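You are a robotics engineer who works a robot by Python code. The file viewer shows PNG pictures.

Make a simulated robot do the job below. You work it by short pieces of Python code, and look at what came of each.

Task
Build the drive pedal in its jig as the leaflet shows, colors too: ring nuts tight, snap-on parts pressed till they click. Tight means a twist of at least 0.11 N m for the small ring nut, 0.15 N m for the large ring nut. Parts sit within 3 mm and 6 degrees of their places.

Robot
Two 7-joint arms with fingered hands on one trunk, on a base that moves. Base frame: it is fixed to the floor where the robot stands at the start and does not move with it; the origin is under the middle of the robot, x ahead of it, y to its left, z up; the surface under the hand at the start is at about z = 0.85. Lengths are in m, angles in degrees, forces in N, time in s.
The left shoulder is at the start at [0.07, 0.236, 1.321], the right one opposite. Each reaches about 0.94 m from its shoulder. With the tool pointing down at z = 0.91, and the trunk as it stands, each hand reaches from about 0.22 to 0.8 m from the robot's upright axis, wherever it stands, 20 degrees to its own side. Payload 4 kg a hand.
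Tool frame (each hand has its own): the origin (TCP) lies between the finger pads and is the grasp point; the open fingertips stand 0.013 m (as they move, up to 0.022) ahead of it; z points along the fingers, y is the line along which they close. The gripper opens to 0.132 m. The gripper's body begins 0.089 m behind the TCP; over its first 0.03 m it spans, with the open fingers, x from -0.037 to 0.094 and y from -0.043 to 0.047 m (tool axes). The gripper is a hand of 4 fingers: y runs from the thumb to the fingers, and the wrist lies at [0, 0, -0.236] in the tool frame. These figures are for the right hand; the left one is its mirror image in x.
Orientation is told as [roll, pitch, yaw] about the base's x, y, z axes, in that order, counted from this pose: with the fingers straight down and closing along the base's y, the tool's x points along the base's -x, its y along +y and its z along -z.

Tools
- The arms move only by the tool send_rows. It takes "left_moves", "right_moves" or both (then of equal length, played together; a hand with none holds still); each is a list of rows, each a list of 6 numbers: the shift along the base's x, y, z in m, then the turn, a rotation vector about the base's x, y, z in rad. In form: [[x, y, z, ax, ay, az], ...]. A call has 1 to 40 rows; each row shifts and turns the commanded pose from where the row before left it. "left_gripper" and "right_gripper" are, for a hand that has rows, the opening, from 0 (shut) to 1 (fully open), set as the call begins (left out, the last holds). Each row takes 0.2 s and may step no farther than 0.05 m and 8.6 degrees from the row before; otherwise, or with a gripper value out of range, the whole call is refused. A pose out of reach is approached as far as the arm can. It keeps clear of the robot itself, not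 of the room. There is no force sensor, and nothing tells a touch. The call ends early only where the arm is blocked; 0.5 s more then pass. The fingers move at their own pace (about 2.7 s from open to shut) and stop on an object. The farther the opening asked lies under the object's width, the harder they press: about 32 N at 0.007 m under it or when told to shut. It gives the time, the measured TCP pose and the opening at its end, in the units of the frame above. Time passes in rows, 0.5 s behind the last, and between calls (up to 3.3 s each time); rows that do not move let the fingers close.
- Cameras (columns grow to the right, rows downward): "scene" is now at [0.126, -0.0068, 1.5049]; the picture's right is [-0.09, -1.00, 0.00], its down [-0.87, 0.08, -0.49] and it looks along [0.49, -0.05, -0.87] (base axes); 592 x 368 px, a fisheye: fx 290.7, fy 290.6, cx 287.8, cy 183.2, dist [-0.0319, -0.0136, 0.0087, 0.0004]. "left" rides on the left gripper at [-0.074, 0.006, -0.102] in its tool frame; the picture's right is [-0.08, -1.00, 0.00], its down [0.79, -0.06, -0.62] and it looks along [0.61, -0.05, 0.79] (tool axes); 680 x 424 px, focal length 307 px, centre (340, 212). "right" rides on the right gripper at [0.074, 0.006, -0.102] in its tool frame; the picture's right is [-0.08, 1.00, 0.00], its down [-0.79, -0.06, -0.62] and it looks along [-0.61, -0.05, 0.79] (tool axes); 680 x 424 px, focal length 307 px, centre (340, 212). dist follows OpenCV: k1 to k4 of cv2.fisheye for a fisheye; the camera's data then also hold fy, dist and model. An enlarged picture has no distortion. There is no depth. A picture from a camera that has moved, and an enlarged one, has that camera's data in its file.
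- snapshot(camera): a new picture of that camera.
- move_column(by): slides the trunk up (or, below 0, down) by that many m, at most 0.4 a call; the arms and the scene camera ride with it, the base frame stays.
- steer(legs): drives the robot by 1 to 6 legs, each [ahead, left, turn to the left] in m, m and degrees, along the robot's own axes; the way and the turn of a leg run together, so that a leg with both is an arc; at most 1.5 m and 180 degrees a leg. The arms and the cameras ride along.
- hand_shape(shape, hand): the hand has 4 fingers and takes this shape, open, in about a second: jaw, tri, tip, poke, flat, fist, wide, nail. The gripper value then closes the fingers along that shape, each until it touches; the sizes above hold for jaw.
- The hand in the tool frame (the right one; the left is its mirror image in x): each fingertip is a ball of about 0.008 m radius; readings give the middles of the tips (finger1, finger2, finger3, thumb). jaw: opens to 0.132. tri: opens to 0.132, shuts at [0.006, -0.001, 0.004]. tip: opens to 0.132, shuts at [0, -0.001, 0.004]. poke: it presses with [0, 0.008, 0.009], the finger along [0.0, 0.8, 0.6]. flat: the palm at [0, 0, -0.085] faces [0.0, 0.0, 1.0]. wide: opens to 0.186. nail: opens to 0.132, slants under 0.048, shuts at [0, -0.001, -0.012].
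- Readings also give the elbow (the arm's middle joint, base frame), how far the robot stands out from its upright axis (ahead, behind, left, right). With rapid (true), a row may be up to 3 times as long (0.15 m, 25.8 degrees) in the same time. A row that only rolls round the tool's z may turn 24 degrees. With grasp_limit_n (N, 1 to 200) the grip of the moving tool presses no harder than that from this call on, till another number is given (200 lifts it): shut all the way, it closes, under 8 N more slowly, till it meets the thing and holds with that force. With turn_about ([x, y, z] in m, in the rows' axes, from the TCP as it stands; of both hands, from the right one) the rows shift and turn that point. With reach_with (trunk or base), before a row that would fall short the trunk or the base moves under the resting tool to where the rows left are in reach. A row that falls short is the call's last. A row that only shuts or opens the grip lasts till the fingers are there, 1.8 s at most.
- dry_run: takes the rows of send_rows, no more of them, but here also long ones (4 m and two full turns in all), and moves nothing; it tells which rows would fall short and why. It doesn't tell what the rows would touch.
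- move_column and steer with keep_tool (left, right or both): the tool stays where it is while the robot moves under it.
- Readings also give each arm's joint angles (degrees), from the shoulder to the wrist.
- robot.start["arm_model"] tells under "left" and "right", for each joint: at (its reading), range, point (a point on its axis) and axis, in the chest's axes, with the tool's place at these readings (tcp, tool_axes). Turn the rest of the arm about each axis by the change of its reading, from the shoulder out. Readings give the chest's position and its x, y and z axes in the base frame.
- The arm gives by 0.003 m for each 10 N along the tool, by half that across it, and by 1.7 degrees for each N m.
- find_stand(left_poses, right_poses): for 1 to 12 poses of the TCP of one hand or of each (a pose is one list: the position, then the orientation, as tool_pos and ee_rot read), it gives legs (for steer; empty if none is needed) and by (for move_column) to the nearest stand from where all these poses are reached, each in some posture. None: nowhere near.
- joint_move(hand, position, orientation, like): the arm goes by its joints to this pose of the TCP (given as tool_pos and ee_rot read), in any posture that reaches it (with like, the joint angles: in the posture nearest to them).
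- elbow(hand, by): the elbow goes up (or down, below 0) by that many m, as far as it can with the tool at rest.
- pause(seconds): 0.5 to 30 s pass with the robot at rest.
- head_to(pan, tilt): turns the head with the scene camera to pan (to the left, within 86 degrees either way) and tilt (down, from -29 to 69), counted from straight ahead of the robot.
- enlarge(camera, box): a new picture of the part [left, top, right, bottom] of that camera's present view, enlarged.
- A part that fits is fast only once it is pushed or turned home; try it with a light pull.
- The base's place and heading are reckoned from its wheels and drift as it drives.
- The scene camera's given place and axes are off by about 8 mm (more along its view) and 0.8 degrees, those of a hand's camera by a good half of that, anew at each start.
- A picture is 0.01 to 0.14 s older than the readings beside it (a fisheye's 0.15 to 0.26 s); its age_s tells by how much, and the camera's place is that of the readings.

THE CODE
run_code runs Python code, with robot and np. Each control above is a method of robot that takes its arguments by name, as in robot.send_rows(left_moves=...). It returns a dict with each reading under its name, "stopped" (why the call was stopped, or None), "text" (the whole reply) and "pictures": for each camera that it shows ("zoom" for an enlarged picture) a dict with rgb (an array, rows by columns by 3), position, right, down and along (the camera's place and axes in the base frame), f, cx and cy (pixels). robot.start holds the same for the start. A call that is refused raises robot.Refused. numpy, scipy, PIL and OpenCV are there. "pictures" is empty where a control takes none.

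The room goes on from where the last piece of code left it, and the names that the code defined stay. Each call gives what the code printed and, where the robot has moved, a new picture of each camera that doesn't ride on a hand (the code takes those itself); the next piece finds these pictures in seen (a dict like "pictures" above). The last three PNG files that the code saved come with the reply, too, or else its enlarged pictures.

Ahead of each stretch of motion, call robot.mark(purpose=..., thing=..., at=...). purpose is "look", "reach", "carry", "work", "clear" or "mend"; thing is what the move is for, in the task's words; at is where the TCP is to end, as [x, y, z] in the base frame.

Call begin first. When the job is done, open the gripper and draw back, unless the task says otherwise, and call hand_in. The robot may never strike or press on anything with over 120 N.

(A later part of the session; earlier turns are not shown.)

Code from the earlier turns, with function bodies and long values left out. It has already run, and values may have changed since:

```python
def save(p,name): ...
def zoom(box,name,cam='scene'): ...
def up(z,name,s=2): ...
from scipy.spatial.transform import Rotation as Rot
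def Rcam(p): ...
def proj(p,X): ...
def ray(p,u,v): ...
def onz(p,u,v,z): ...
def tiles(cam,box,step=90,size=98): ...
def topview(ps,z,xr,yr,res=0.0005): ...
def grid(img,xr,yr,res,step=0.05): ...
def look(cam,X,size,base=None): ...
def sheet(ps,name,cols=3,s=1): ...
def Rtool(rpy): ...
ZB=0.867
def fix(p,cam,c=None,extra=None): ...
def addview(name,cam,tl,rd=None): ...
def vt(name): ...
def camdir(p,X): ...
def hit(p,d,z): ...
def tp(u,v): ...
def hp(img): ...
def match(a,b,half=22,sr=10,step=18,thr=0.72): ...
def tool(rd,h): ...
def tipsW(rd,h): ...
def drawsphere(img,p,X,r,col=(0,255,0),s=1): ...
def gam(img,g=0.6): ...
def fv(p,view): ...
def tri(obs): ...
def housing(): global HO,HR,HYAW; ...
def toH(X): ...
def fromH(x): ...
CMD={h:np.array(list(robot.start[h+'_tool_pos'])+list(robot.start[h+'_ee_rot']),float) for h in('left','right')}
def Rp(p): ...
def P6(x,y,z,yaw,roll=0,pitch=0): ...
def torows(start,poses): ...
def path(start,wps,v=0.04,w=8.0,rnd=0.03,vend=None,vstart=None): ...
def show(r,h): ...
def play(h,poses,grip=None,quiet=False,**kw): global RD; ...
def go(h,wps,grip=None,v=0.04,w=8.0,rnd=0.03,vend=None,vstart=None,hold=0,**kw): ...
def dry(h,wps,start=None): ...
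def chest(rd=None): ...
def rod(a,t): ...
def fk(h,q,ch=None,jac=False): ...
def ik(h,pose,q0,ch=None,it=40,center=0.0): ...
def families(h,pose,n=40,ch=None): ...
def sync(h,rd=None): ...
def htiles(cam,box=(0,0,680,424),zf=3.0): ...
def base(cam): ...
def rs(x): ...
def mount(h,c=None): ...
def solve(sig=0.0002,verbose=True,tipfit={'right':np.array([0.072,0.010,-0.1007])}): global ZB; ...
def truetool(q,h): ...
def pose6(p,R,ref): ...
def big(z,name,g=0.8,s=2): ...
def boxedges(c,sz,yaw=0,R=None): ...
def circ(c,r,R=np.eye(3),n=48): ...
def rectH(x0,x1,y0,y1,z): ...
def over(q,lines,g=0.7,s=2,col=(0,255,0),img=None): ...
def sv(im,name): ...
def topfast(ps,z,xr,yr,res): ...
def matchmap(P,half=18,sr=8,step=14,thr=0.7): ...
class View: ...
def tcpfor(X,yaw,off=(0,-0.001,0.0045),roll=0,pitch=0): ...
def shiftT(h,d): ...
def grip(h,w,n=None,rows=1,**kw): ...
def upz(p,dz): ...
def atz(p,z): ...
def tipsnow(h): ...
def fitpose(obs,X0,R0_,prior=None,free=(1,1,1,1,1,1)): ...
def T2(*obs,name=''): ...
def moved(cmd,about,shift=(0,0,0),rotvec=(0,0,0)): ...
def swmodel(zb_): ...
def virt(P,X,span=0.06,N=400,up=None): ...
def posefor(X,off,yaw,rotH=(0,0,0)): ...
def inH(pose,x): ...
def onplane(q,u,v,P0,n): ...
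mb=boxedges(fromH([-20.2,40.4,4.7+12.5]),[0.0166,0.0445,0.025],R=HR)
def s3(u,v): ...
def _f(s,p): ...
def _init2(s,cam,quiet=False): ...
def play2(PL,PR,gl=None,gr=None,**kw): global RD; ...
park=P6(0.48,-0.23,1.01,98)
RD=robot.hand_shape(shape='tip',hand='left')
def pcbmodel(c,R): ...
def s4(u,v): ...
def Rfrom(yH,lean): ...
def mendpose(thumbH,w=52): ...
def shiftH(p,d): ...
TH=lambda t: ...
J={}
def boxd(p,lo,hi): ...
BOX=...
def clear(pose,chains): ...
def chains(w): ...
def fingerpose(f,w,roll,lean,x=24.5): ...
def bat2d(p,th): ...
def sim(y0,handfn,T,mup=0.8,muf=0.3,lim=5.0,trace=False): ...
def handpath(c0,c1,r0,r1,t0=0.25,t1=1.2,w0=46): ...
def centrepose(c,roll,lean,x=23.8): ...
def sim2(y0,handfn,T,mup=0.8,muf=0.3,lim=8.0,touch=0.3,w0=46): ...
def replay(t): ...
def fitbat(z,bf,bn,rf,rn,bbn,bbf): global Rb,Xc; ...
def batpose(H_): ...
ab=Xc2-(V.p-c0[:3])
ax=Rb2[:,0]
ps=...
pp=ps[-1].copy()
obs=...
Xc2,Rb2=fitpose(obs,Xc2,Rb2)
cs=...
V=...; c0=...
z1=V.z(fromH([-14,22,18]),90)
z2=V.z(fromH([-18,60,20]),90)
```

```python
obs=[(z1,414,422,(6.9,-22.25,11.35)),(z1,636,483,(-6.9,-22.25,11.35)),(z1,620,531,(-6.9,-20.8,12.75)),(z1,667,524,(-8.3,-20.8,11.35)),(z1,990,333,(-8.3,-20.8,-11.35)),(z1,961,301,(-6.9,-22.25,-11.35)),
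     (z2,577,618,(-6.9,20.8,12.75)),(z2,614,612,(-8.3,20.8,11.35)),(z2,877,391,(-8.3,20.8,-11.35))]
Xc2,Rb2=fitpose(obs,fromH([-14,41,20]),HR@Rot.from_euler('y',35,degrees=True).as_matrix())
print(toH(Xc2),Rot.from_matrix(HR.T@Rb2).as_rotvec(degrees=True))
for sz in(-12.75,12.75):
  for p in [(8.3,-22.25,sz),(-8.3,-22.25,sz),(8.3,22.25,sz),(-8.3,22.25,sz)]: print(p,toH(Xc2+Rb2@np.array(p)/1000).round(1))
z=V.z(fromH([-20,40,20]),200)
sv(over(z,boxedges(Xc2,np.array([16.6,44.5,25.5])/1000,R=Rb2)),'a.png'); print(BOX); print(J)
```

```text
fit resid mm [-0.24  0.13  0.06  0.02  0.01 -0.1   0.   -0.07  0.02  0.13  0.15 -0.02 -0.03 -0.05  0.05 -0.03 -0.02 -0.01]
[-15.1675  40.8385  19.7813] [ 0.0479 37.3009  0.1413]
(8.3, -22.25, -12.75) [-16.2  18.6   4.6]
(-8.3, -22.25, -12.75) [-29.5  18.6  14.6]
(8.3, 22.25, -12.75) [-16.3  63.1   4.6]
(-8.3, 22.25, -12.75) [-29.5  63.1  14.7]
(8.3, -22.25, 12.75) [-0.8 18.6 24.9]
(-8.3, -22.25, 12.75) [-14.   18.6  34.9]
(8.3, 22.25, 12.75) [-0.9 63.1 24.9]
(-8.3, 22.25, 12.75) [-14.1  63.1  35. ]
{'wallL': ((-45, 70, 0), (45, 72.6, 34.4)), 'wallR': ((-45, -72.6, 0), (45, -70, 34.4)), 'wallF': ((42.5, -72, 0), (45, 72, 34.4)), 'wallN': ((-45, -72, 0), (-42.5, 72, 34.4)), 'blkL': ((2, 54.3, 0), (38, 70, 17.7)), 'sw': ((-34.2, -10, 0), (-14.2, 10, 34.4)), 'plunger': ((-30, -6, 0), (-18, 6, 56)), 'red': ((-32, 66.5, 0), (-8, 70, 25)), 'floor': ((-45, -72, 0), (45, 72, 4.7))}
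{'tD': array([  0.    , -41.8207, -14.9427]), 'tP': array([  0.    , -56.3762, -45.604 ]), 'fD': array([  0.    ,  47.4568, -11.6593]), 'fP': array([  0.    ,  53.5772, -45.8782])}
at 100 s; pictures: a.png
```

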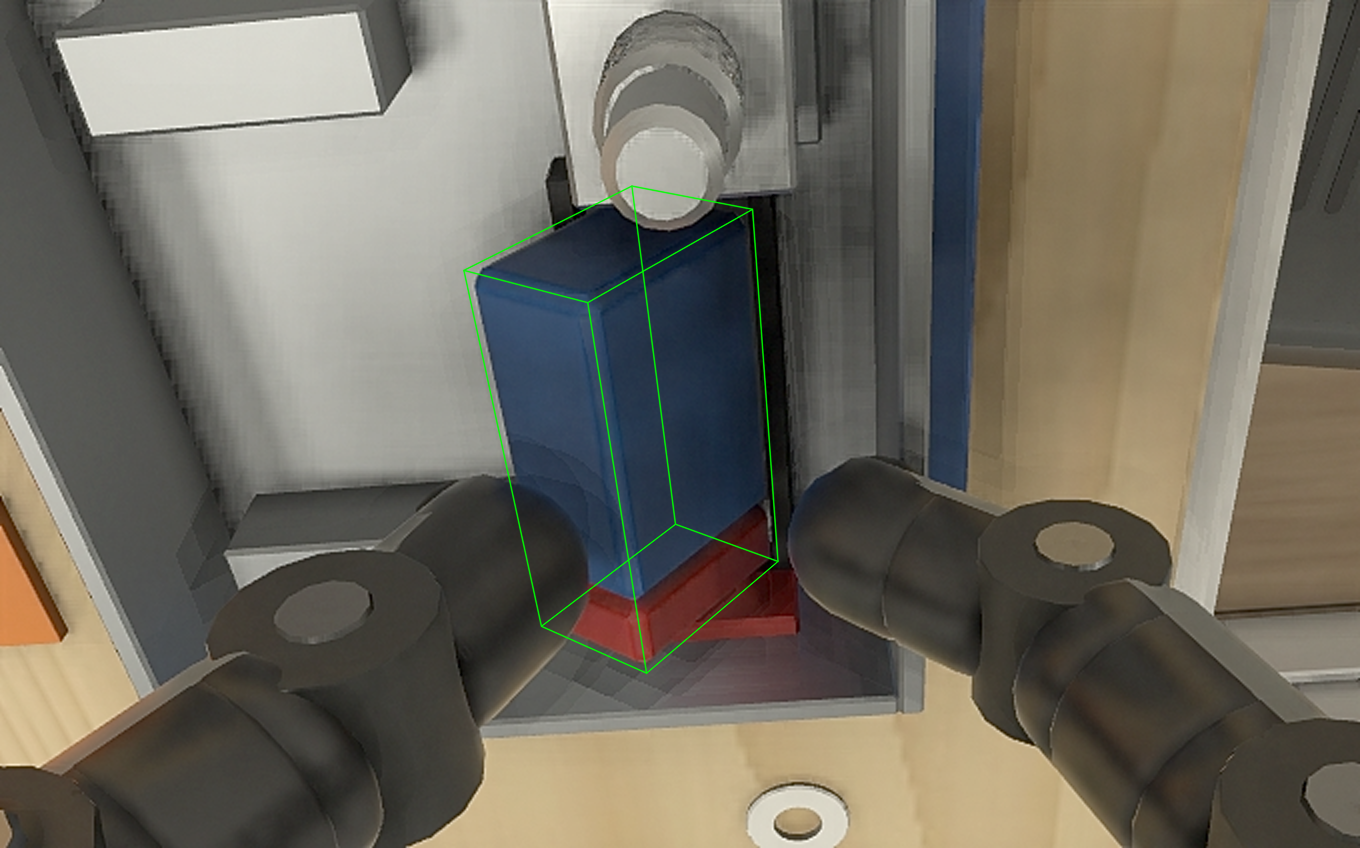

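```python
offR=np.array([1.5,-0.3,0.1])/1000
def bp(x,z_,lean,tool=[0,-1,4],y=41.0,yaw=98.06): 
    p=posefor(fromH([x,y,z_]),tool,yaw,[0,lean,0]); return p
TH_=[0,-19.4,3.5]
wp=[bp(8,38,10,TH_),bp(12.5,30,18,TH_),bp(11,23.5,20,TH_),bp(6.3,23.3,21.5,TH_),bp(-14.5,27.7,23)]
for p in wp: print(np.round(inH(p,[0,-19.4,3.5]),1),np.round(inH(p,[0,17.7,4.9]),1),clear(p,chains(21.7)))
cm=[p-np.r_[offR,0,0,0] for p in wp]
print(dry('right',cm))
```

```text
[ 8. 41. 38.] [-28.8  41.   43.1] {}
[12.5 41.  30. ] [-23.2  41.   40.1] {}
[11.  41.  23.5] [-24.3  41.   34.9] {'wallF': np.float64(0.7), 'blkL': np.float64(4.7)}
[ 6.3 41.  23.3] [-28.7  41.   35.6] {'wallF': np.float64(2.3), 'wallN': np.float64(4.5), 'blkL': np.float64(4.7)}
[ 2.6 41.  21. ] [-32.1  41.   34.2] {'wallF': np.float64(1.2), 'wallN': np.float64(1.0), 'blkL': np.float64(4.1), 'floor': np.float64(5.6)}
every row is in reach
right fingertips at the last pose, as now bent (base frame): [[0.324, -0.032, 0.94], [0.384, 0.0, 0.904], [0.318, 0.014, 0.94], [0.42, 0.005, 0.891]]
{'stopped': None, 'text': 'every row is in reach\nright fingertips at the last pose, as now bent (base frame): [[0.324, -0.032, 0.94], [0.384, 0.0, 0.904], [0.318, 0.014, 0.94], [0.42, 0.005, 0.891]]', 'every row is in reach': '', 'right fingertips at the last pose, as now bent (base frame)': [[0.324, -0.032, 0.94], [0.384, 0.0, 0.904], [0.318, 0.014, 0.94], [0.42, 0.005, 0.891]], 'pictures': {}}
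at 100 s; pictures: scene
```

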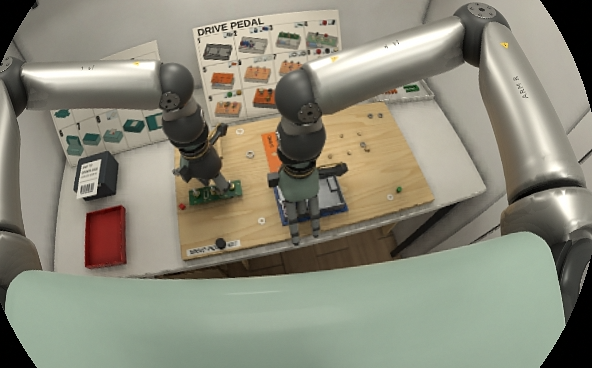

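```python
wp=[bp(6,39,10,TH_),bp(10.5,30,18,TH_),bp(10.1,23.8,20,TH_),bp(6.3,23.3,21.5,TH_),bp(-14.5,27.7,23)]
cm=[p-np.r_[offR,0,0,0] for p in wp]
robot.mark(purpose='mend',thing='battery',at=[float(x) for x in cm[-1][:3]])
ps=path(CMD['right'],cm[:3],0.006,4,0.002)+[(cm[2]+cm[3])/2,cm[3],(cm[3]+cm[4])/2,cm[4]]
play('right',ps)
V=View('right')
z1=V.z(fromH([-16,22,18]),90); z2=V.z(fromH([-18,60,20]),90)
big(z1,'a.png',0.45); big(z2,'b.png',0.5); print(clear(V.pose,chains(21.7)))
```

```text
right t=102.3 [0.4032 0.0026 0.9027] [22.9  0.  98. ] off mm [0.5 0.  0.9] deg [-0.1  0.  -0.1] w 0.0204 stop None
view right n=246 med 0.07 e [0.49 1.07 0.5 ] [ 0.11 -0.14 -0.13] | true-cmd mm [1.72 0.07 0.22] deg [-0.26 -0.1  -0.12]
{'wallF': np.float64(1.4), 'wallN': np.float64(1.2), 'blkL': np.float64(3.8), 'floor': np.float64(5.8)}
at 102 s; pictures: scene, a.png, b.png
```

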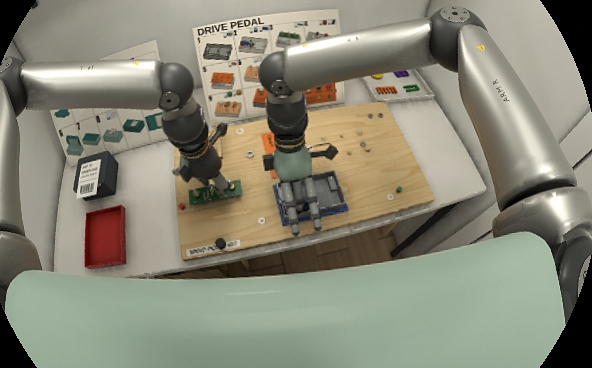

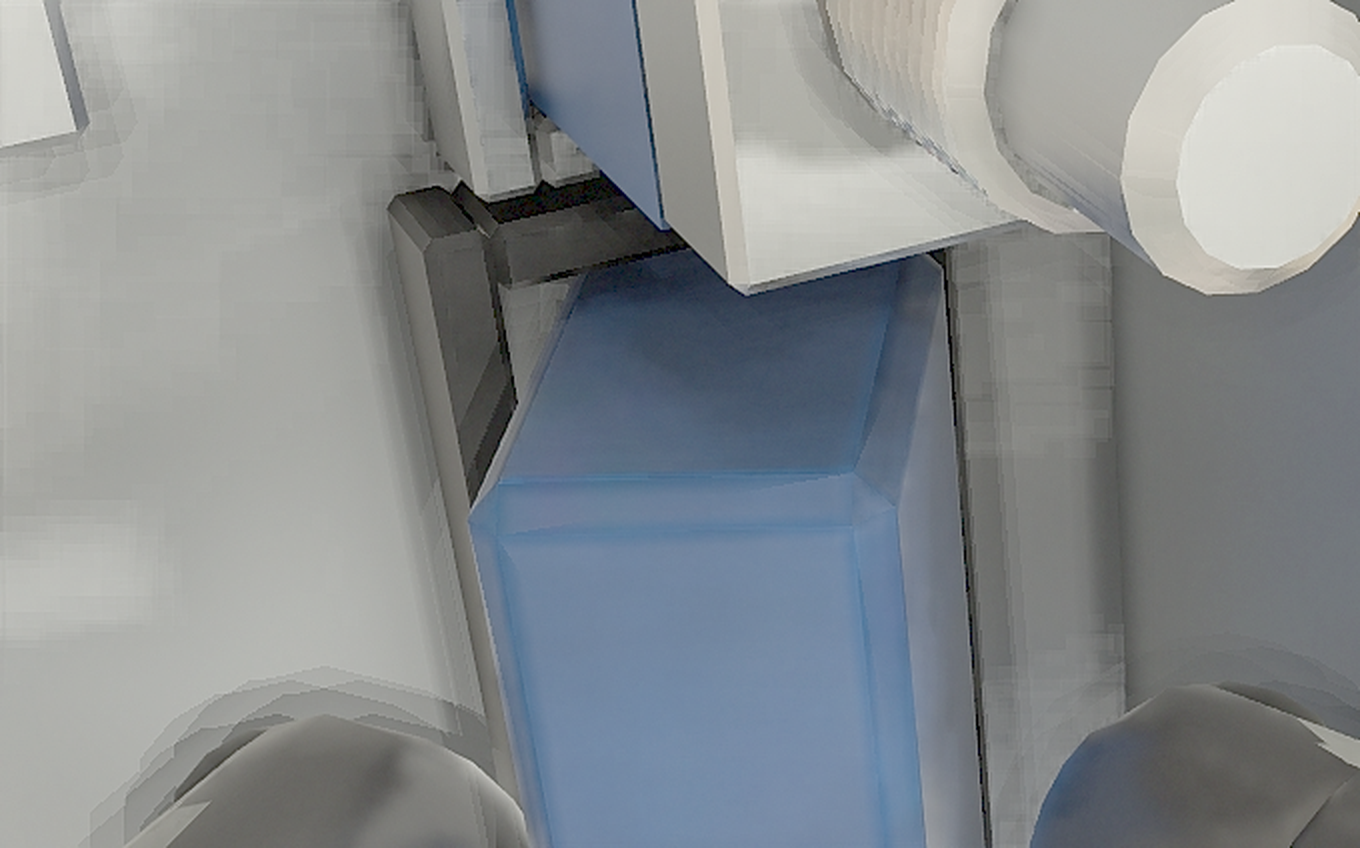

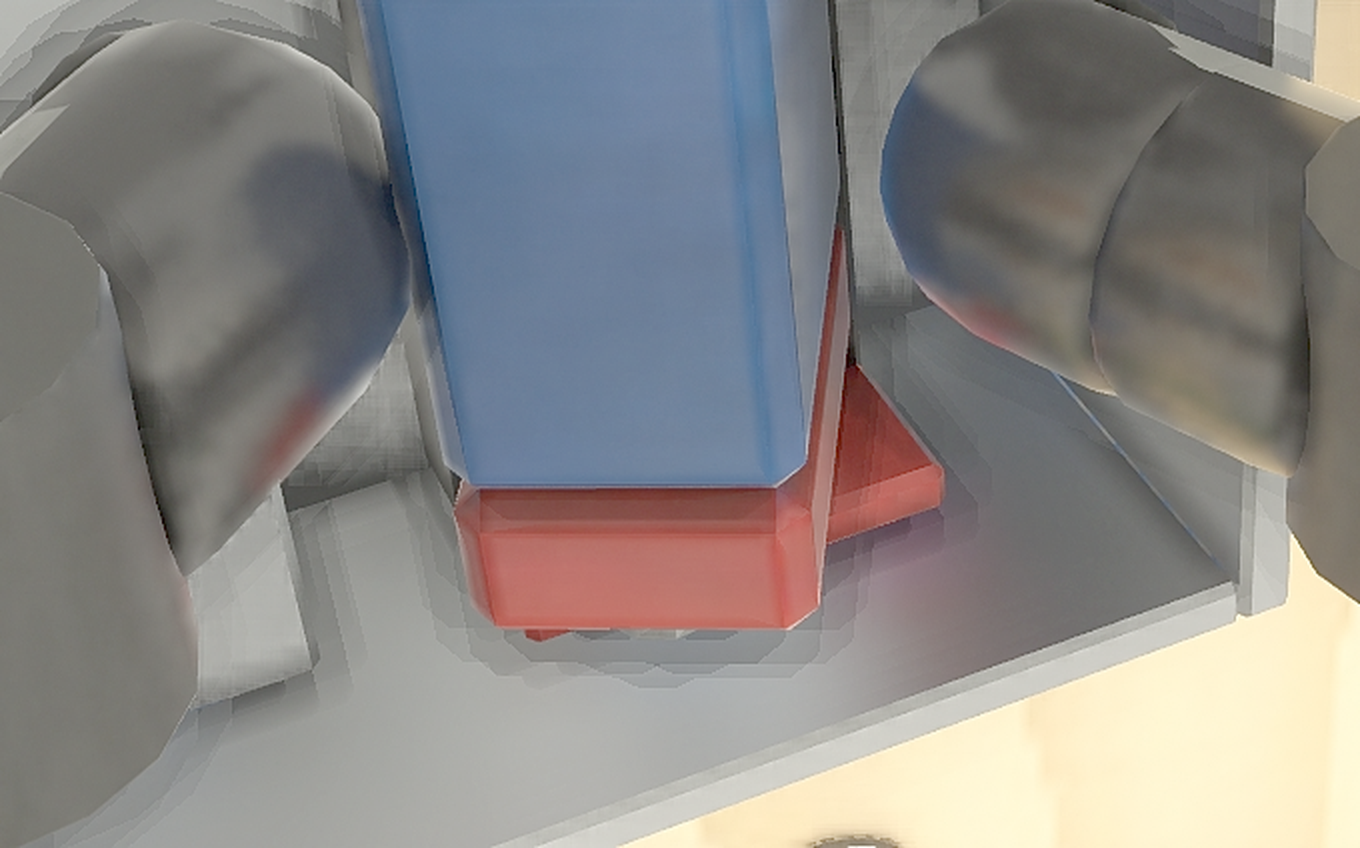

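```python
def batfit(obs):
    global Xc2,Rb2
    Xc2,Rb2=fitpose(obs,Xc2,Rb2)
    print(toH(Xc2).round(1),Rot.from_matrix(HR.T@Rb2).as_rotvec(degrees=True).round(1),'in tool',V.toT(Xc2).round(1))
    cs=np.array([toH(Xc2+Rb2@np.array(p)/1000) for p in [(8.3,-22.25,-12.75),(-8.3,-22.25,-12.75),(8.3,22.25,-12.75),(-8.3,22.25,-12.75)]]); print(cs.round(1))
    for nm,t in(('f',1),('t',3)):
        tt=V.fromT(np.array(RD['right_fingertips'][t])*1000); print(nm,((tt-Xc2)@Rb2*1000).round(1))
    return cs
cs=batfit([(z1,499,535,(6.9,-20.8,12.75)),(z1,852,525,(-6.9,-20.8,12.75)),(z1,499,484,(6.9,-22.25,11.35)),(z1,855,472,(-6.9,-22.25,11.35)),(z1,943,272,(-8.3,-20.8,-11.35)),
     (z2,496,626,(6.9,20.8,12.75)),(z2,789,629,(-6.9,20.8,12.75)),(z2,853,360,(-8.3,20.8,-11.35))])
```

```text
fit resid mm [ 0.09 -0.19 -0.08 -0.21  0.15 -0.13 -0.16 -0.11  0.06  0.63  0.1   0.48 -0.21  0.45  0.04 -0.91]
[-17.6  41.8  19.4] [ 2.3 28.8 -0.1] in tool [-0.4 -1.2 13.1]
[[-16.7  20.1   3.3]
 [-31.3  20.   11.3]
 [-16.2  64.6   5. ]
 [-30.7  64.4  13. ]]
f [-20.3   0.2   5.9]
t [17.9 -0.3 10.7]
at 102 s; pictures: none, as the robot has not moved
```

```python
cs=batfit([(z1,499,535,(6.9,-20.8,12.75)),(z1,852,525,(-6.9,-20.8,12.75)),(z1,499,484,(6.9,-22.25,11.35)),(z1,855,472,(-6.9,-22.25,11.35)),(z1,943,272,(-8.3,-20.8,-11.35)),
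     (z2,496,626,(6.9,20.8,12.75)),(z2,789,629,(-6.9,20.8,12.75))])
z=V.z(fromH([-20,40,20]),200)
sv(over(z,boxedges(Xc2,np.array([16.6,44.5,25.5])/1000,R=Rb2)),'a.png')
```

```text
fit resid mm [ 0.02 -0.01  0.02 -0.02  0.06 -0.01 -0.07  0.04 -0.01 -0.07  0.13  0.05 -0.15  0.01]
[-17.4  40.9  19.8] [ 0.3 28.4  0.1] in tool [ 0.4 -1.1 12.6]
[[-16.2  18.8   4.5]
 [-30.8  18.7  12.4]
 [-16.2  63.3   4.8]
 [-30.8  63.2  12.7]]
f [-20.2   0.7   5.5]
t [18.1  0.3 10.1]
at 102 s; pictures: a.png
```

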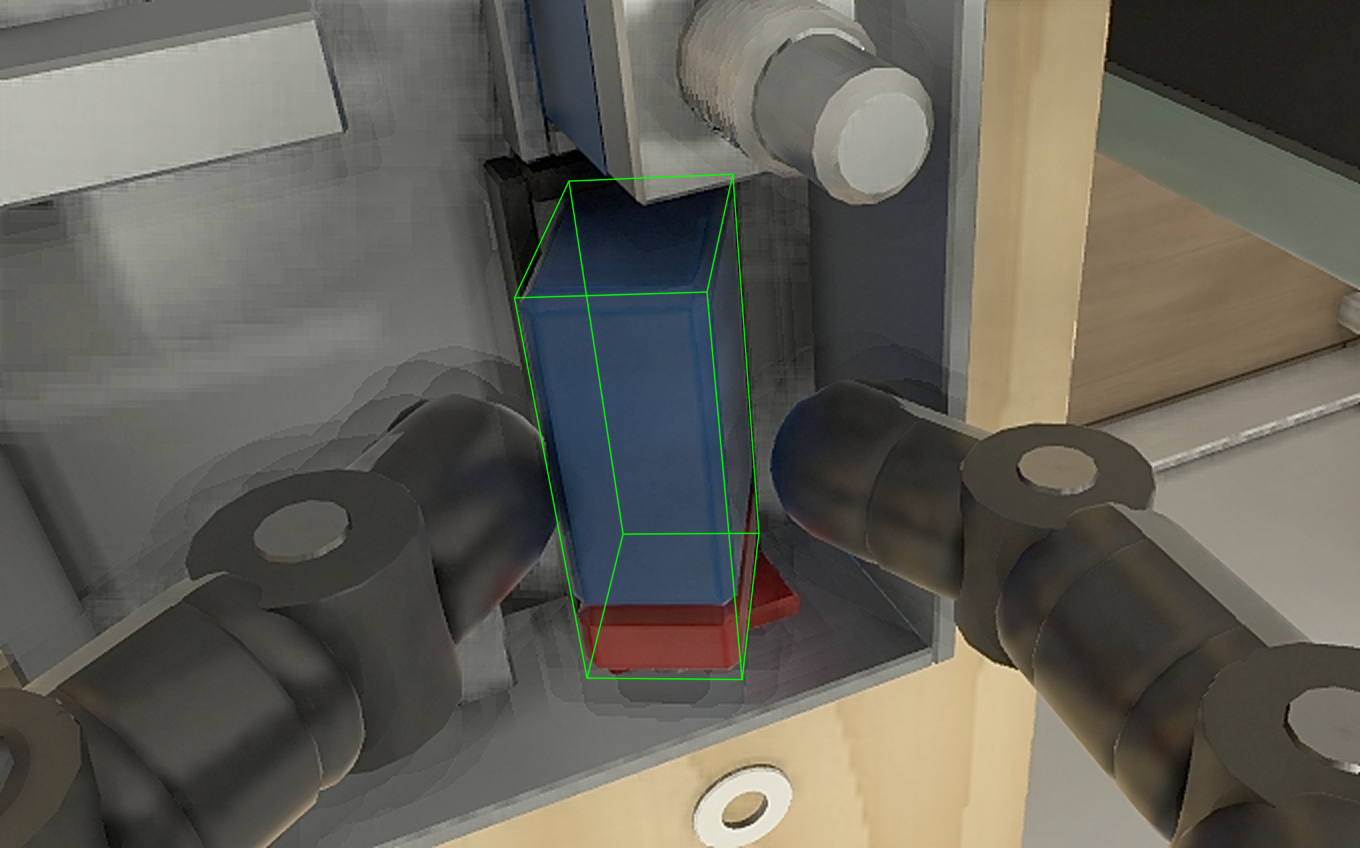

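```python
robot.mark(purpose='mend',thing='battery',at=[float(x) for x in CMD['right'][:3]])
grip('right',0.0,16)
footT=[0.4,0.2,24.6]
e=bp(-20.4,12.6,15,footT,y=40.7)-np.r_[offR,0,0,0]
c0=CMD['right'].copy(); m=(c0+e)/2; m[2]+=0.0012
print(clear(e+np.r_[offR,0,0,0],chains(16.6)))
play('right',[upz(c0,0.002),m,e])
V=View('right')
z1=V.z(fromH([-20,22,14]),90); z2=V.z(fromH([-20,62,22]),90)
big(z1,'a.png',0.45); big(z2,'b.png',0.5); print(clear(V.pose,chains(16.6)))
```

```text
right t=103.6 [0.4031 0.0025 0.9025] [23.  0. 98.] off mm [ 0.4 -0.1  0.7] deg [ 0.   0.  -0.1] w 0.0126 stop None
  tips [-0.0004, 0.0143, 0.0053] [0.0003, -0.0147, 0.0036]
{'wallN': np.float64(2.9)}
right t=104.7 [0.4032 0.0037 0.9075] [15.1  0.1 98. ] off mm [0.5 1.  1.1] deg [ 0.1  0.1 -0.1] w 0.0125 stop None
view right n=238 med 0.09 e [1.25 0.33 1.76] [ 0.14 -0.06 -0.07] | true-cmd mm [ 1.74 -0.05  0.66] deg [ 0.01 -0.03 -0.12]
{'wallN': np.float64(3.5)}
at 105 s; pictures: scene, a.png, b.png
```

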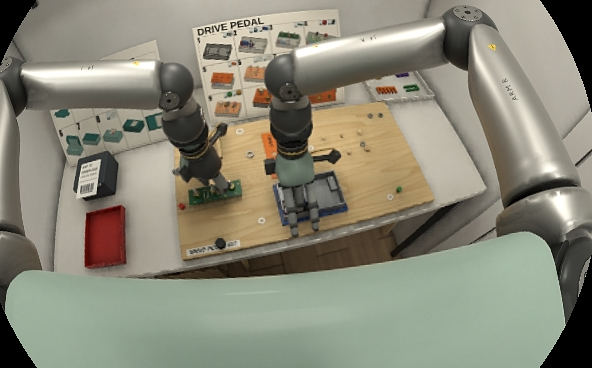

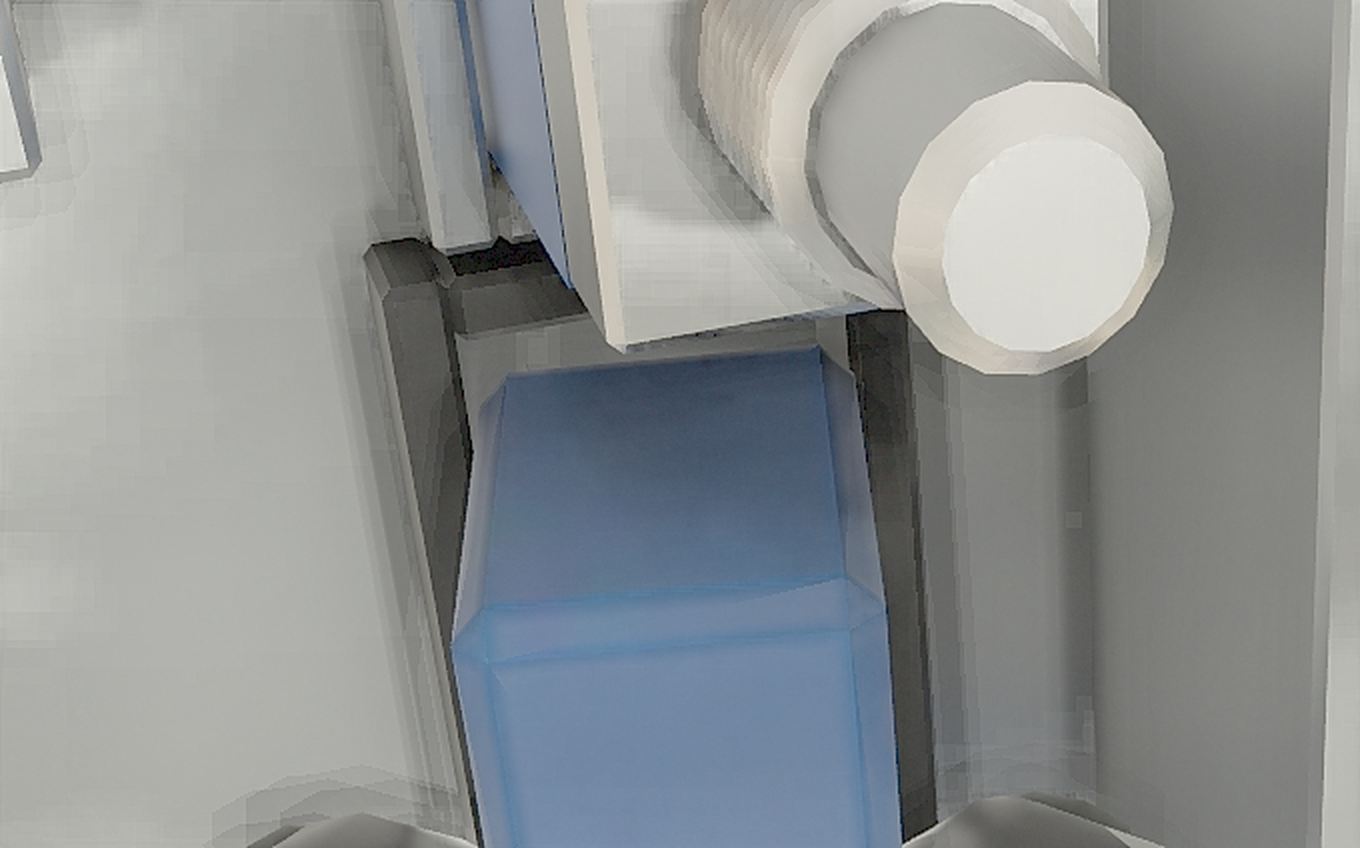

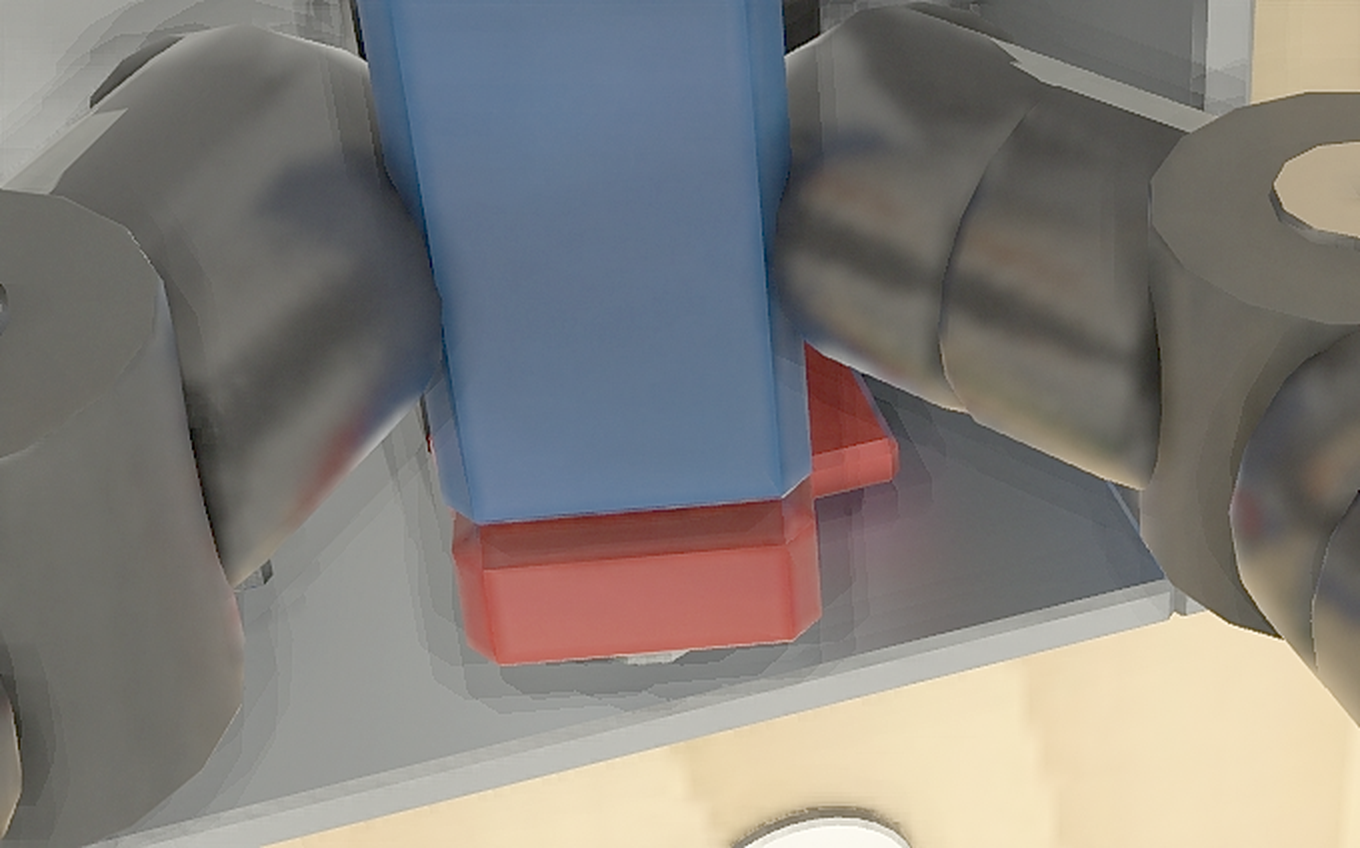

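```python
cs=batfit([(z1,487,663,(6.9,-20.8,12.75)),(z1,850,629,(-6.9,-20.8,12.75)),(z1,485,607,(6.9,-22.25,11.35)),(z1,845,577,(-6.9,-22.25,11.35)),(z1,507,377,(6.9,-22.25,-11.35)),(z1,819,346,(-6.9,-22.25,-11.35)),
     (z2,499,665,(6.9,20.8,12.75)),(z2,795,638,(-6.9,20.8,12.75))])
print('cam',toH(z1['position']))
for h in(10,11.3):
    print(h,[toH(onz(z1,u/2,v/2,ZB+h/1000)).round(1)[:2] for u,v in[(386,303),(434,297),(443,300),(847,315),(853,370),(905,315),(935,835),(458,338),(585,314),(452,290)]])
zz=V.z(fromH([-20,18,10]),72); big(zz,'a.png',0.35)
```

```text
fit resid mm [ 0.07 -0.07 -0.04 -0.03  0.    0.11 -0.03 -0.01  0.05 -0.08 -0.07  0.01  0.08 -0.01 -0.07  0.07]
[-16.8  40.9  25.9] [-0.1 12.7 -0. ] in tool [ 0.4  0.3 11.4]
[[-11.5  18.6  11.7]
 [-27.7  18.6  15.3]
 [-11.5  63.1  11.6]
 [-27.7  63.1  15.3]]
f [-13.7   0.8   6.7]
t [15.3  0.1  7.2]
cam [  2.834  -31.0519 136.6779]
10 [array([-8.1, 15.7]), array([-10.2,  15.8]), array([-10.6,  16. ]), array([-29.1,  20. ]), array([-29.2,  22.7]), array([-31.9,  20.5]), array([-31.9,  48.8]), array([-11. ,  17.9]), array([-16.9,  17.8]), array([-11.1,  15.7])]
11.3 [array([-8. , 15.2]), array([-10.1,  15.3]), array([-10.5,  15.5]), array([-28.8,  19.5]), array([-28.9,  22.2]), array([-31.6,  20. ]), array([-31.5,  48. ]), array([-10.9,  17.4]), array([-16.7,  17.3]), array([-11. ,  15.2])]
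at 105 s; pictures: a.png
```

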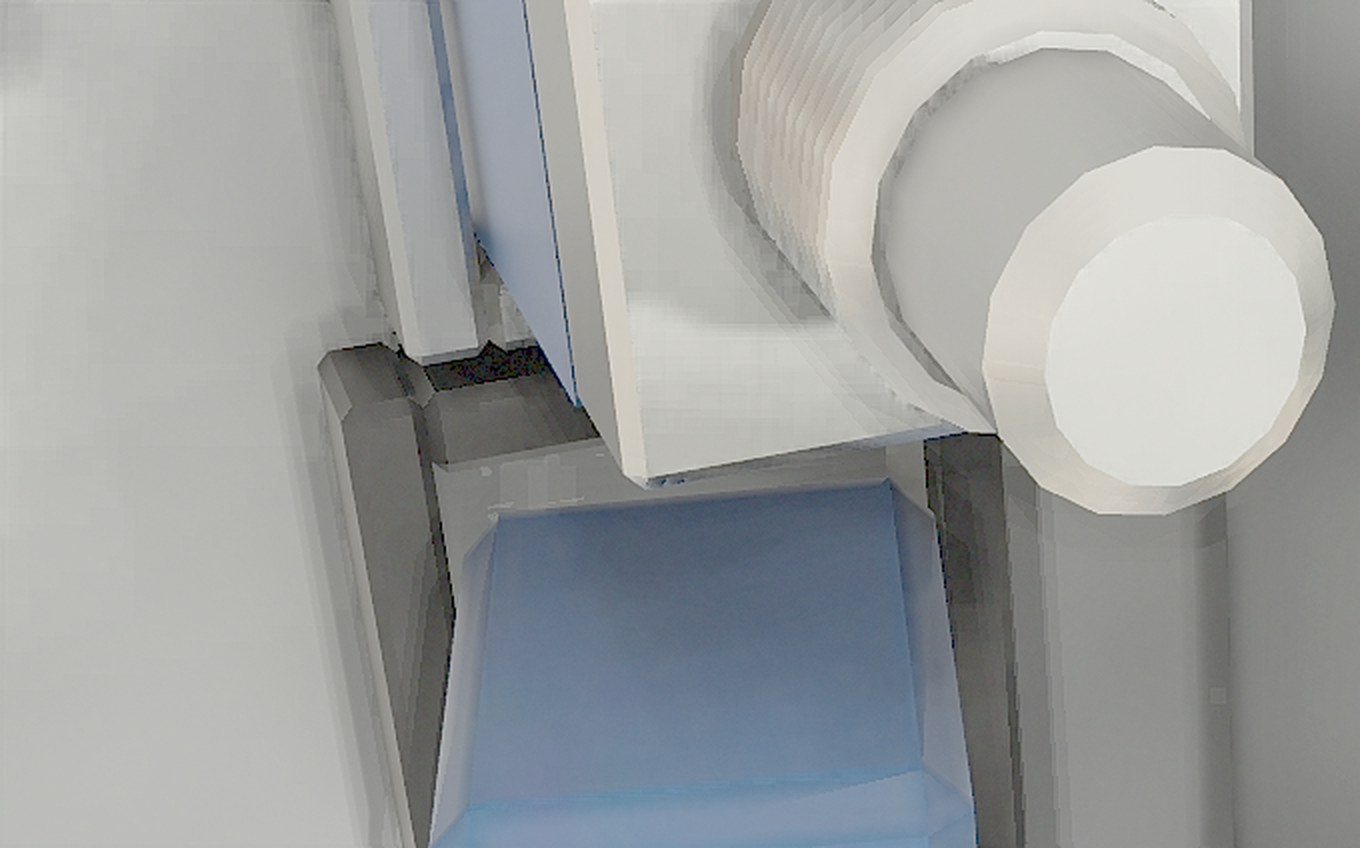

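```python
c0=CMD['right'].copy(); e=shiftH(c0,[-0.4,-0.1,-5.0])
robot.mark(purpose='carry',thing='battery',at=[float(x) for x in e[:3]])
play('right',[shiftH(c0,[-0.2,0,-2]),shiftH(c0,[-0.3,-0.1,-3.8]),e])
V=View('right')
z1=V.z(fromH([-20,22,12]),90); z2=V.z(fromH([-20,62,20]),90)
big(z1,'a.png',0.45); big(z2,'b.png',0.5); print(clear(V.pose,chains(16.6)))
```

```text
right t=105.6 [0.4024 0.0024 0.9024] [15.2  0.1 98. ] off mm [ 0.  -0.1  1. ] deg [ 0.2  0.1 -0.1] w 0.0125 stop None
view right n=258 med 0.08 e [ 0.53 -0.35  0.45] [ 0.09  0.01 -0.03] | true-cmd mm [1.58 0.13 0.5 ] deg [ 0.24 -0.01 -0.08]
{'wallN': np.float64(0.3), 'blkL': np.float64(4.6)}
at 106 s; pictures: scene, a.png, b.png
```

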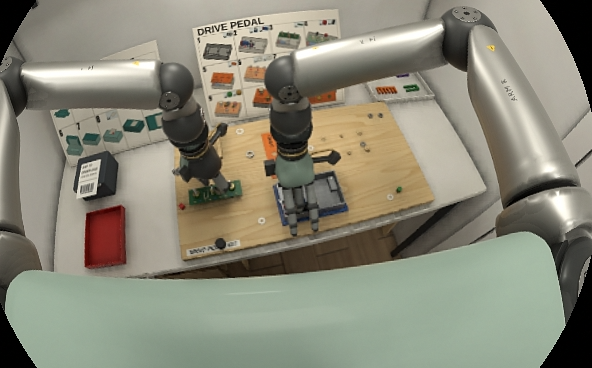

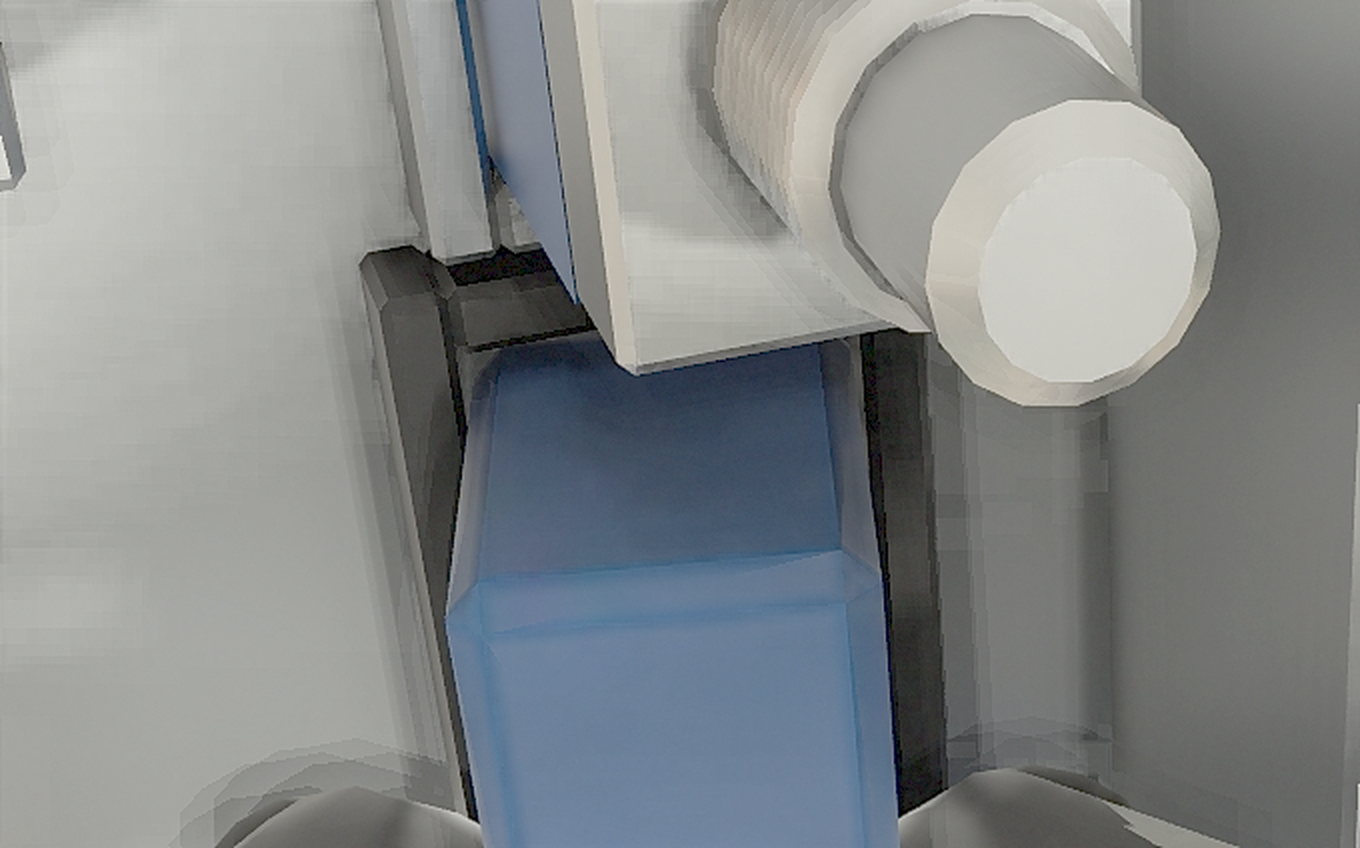

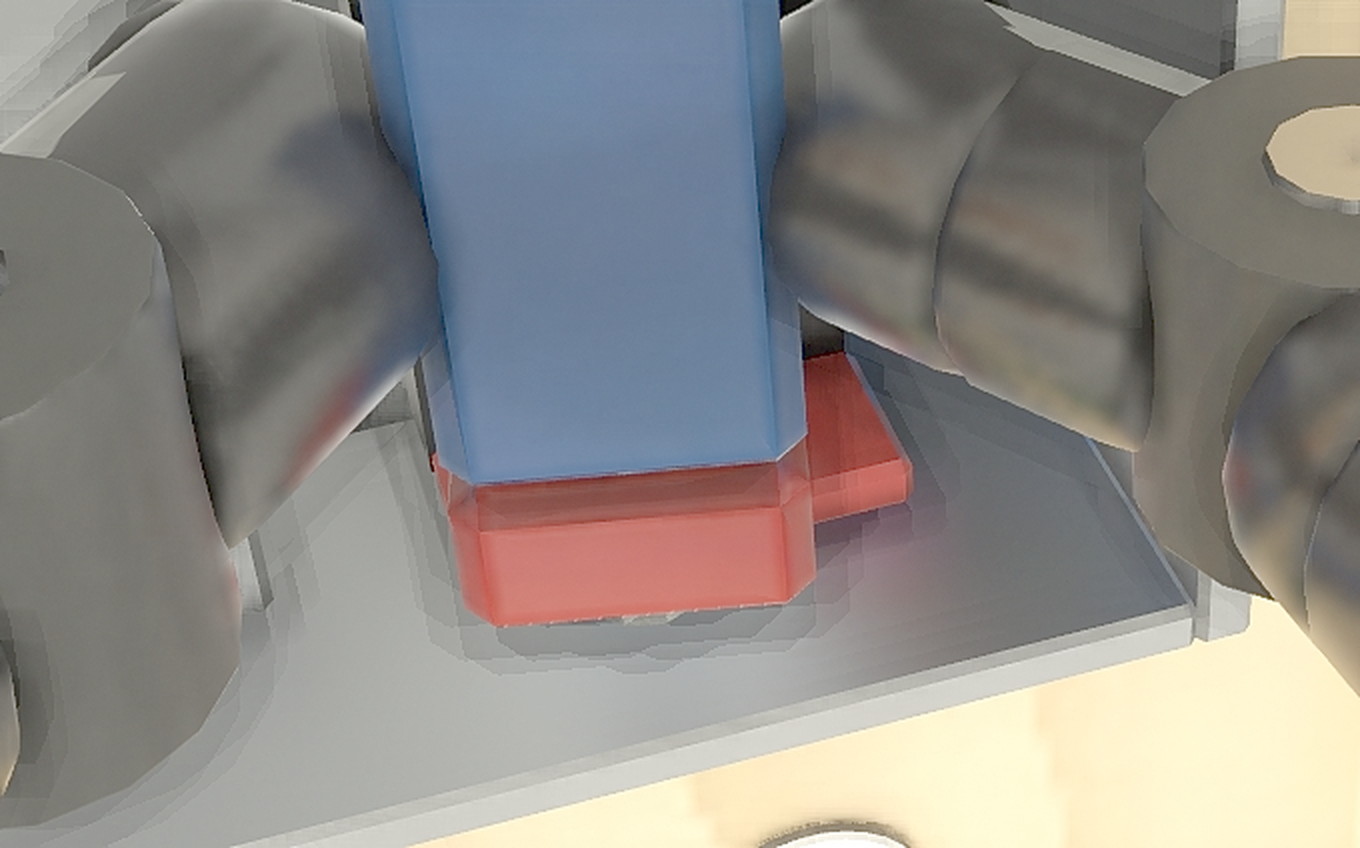

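```python
cs=batfit([(z1,484,636,(6.9,-20.8,12.75)),(z1,847,602,(-6.9,-20.8,12.75)),(z1,481,580,(6.9,-22.25,11.35)),(z1,843,549,(-6.9,-22.25,11.35)),(z1,499,349,(6.9,-22.25,-11.35)),
     (z2,495,627,(6.9,20.8,12.75)),(z2,789,602,(-6.9,20.8,12.75))])
if cs[[1,3],0].min()>-28.6 and cs[[1,3],2].max()<10.8:
    c0=CMD['right'].copy()
    e=bp(-19.5,43,5)-np.r_[offR,0,0,0]
    robot.mark(purpose='clear',thing='battery',at=[float(x) for x in e[:3]])
    grip('right',0.0195)
    m=bp(-17,35,13)-np.r_[offR,0,0,0]
    print(clear(m+np.r_[offR,0,0,0],chains(19.5)),clear(e+np.r_[offR,0,0,0],chains(19.5)))
    go('right',[m,e],v=0.004,w=4,rnd=0.002)
    V=View('right')
    z=V.z(fromH([-20,40,20]),200); sv(over(z,mb),'a.png')
```

```text
fit resid mm [ 0.04 -0.06 -0.   -0.05 -0.    0.11 -0.04  0.    0.02 -0.04  0.04  0.05 -0.06 -0.02]
[-17.3  41.   20.8] [-0.1 12.4 -0.2] in tool [ 0.4  0.2 11.4]
[[-12.   18.7   6.6]
 [-28.2  18.8  10.2]
 [-11.9  63.2   6.5]
 [-28.1  63.3  10.1]]
f [-13.8   0.8   6.8]
t [15.3  0.1  7. ]
right t=106.8 [0.4025 0.0025 0.9027] [15.2  0.1 98. ] off mm [ 0.1 -0.   1.3] deg [ 0.2  0.1 -0.1] w 0.021 stop None
  tips [-0.0008, 0.0171, 0.0048] [-0.0003, -0.0185, 0.0035]
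{'wallN': np.float64(0.3)} {'wallN': np.float64(2.5)}
right t=108.3 [0.396  0.0004 0.9175] [ 5.  -0.1 98.1] off mm [-0.5 -1.3  0.4] deg [ 0.  -0.1  0. ] w 0.0205 stop None
view right n=281 med 0.09 e [ 0.33 -0.03  0.62] [-0.02  0.01 -0.02] | true-cmd mm [ 1.2  -0.4   0.53] deg [-0.01 -0.14 -0.05]
at 108 s; pictures: scene, a.png
```

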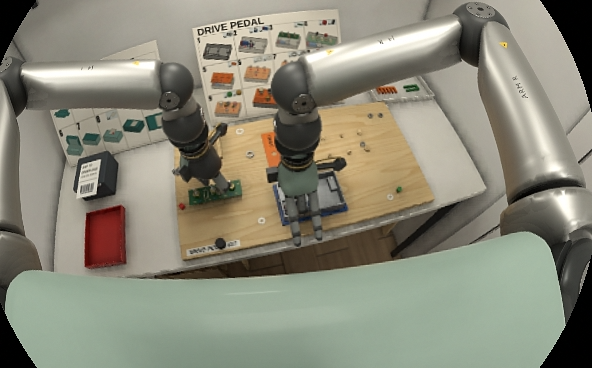

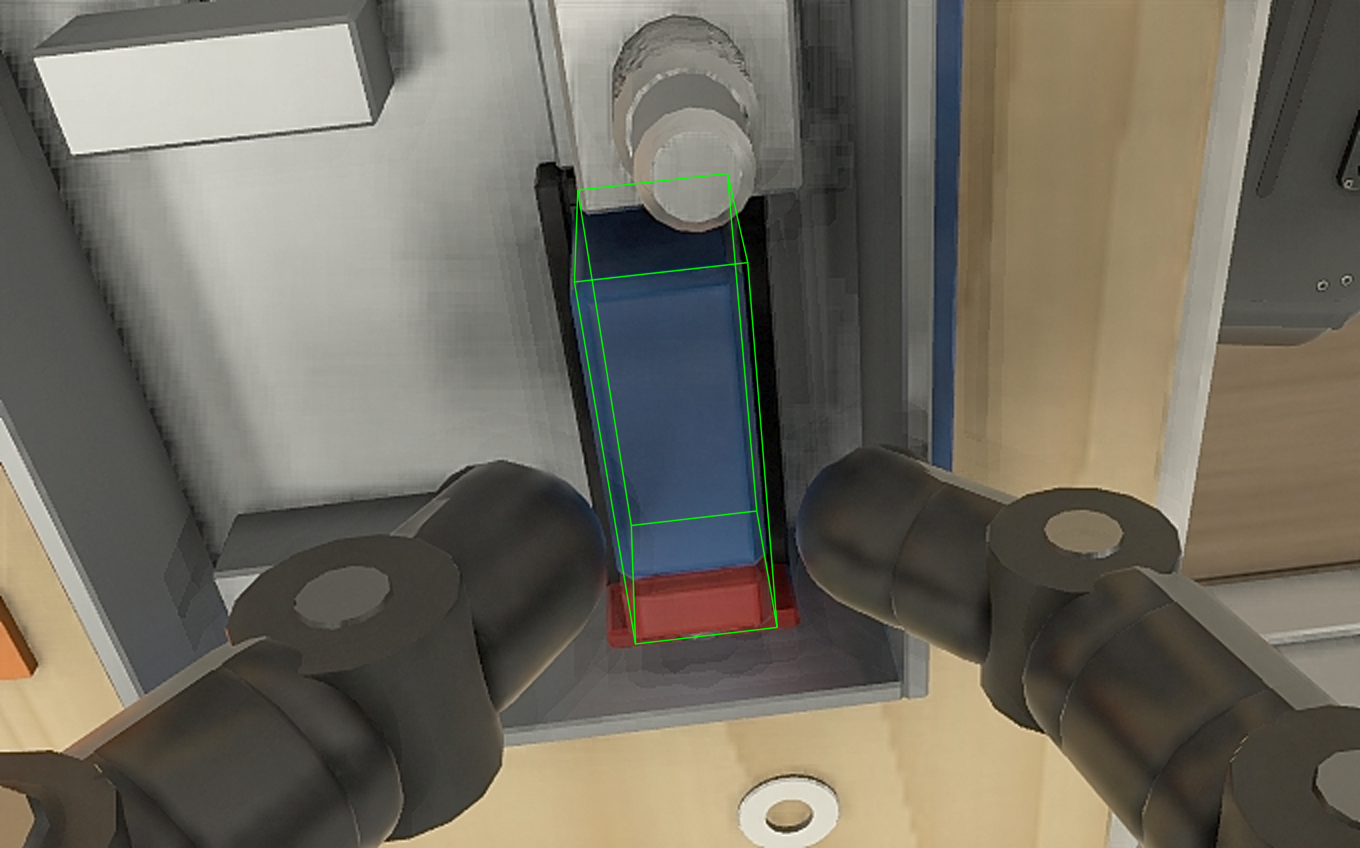

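```python
robot.mark(purpose='clear',thing='battery',at=[float(x) for x in park[:3]])
c0=CMD['right'].copy()
go('right',[P6(c0[0],c0[1],0.965,98),park],v=0.04,rnd=0.03)
VR=View('right')
za=zoom([190,5,270,65],'a.png'); 
zb=zoom([265,5,345,65],'b.png'); zc=zoom([195,60,345,120],'c.png')
big(za,'a.png',0.9); big(zb,'b.png',0.9); big(zc,'c.png',0.9)
```

```text
right t=111.2 [ 0.4817 -0.2301  1.0104] [ 0.1 -0.2 98.2] off mm [ 1.7 -0.1  0.4] deg [ 0.1 -0.2  0.2] w 0.0205 stop None
view right n=954 med 0.11 e [-0.64  0.93  0.01] [-0.02  0.02 -0.03] | true-cmd mm [0.9  0.35 0.02] deg [ 0.12 -0.25  0.1 ]
at 111 s; pictures: scene, a.png, b.png, c.png
```

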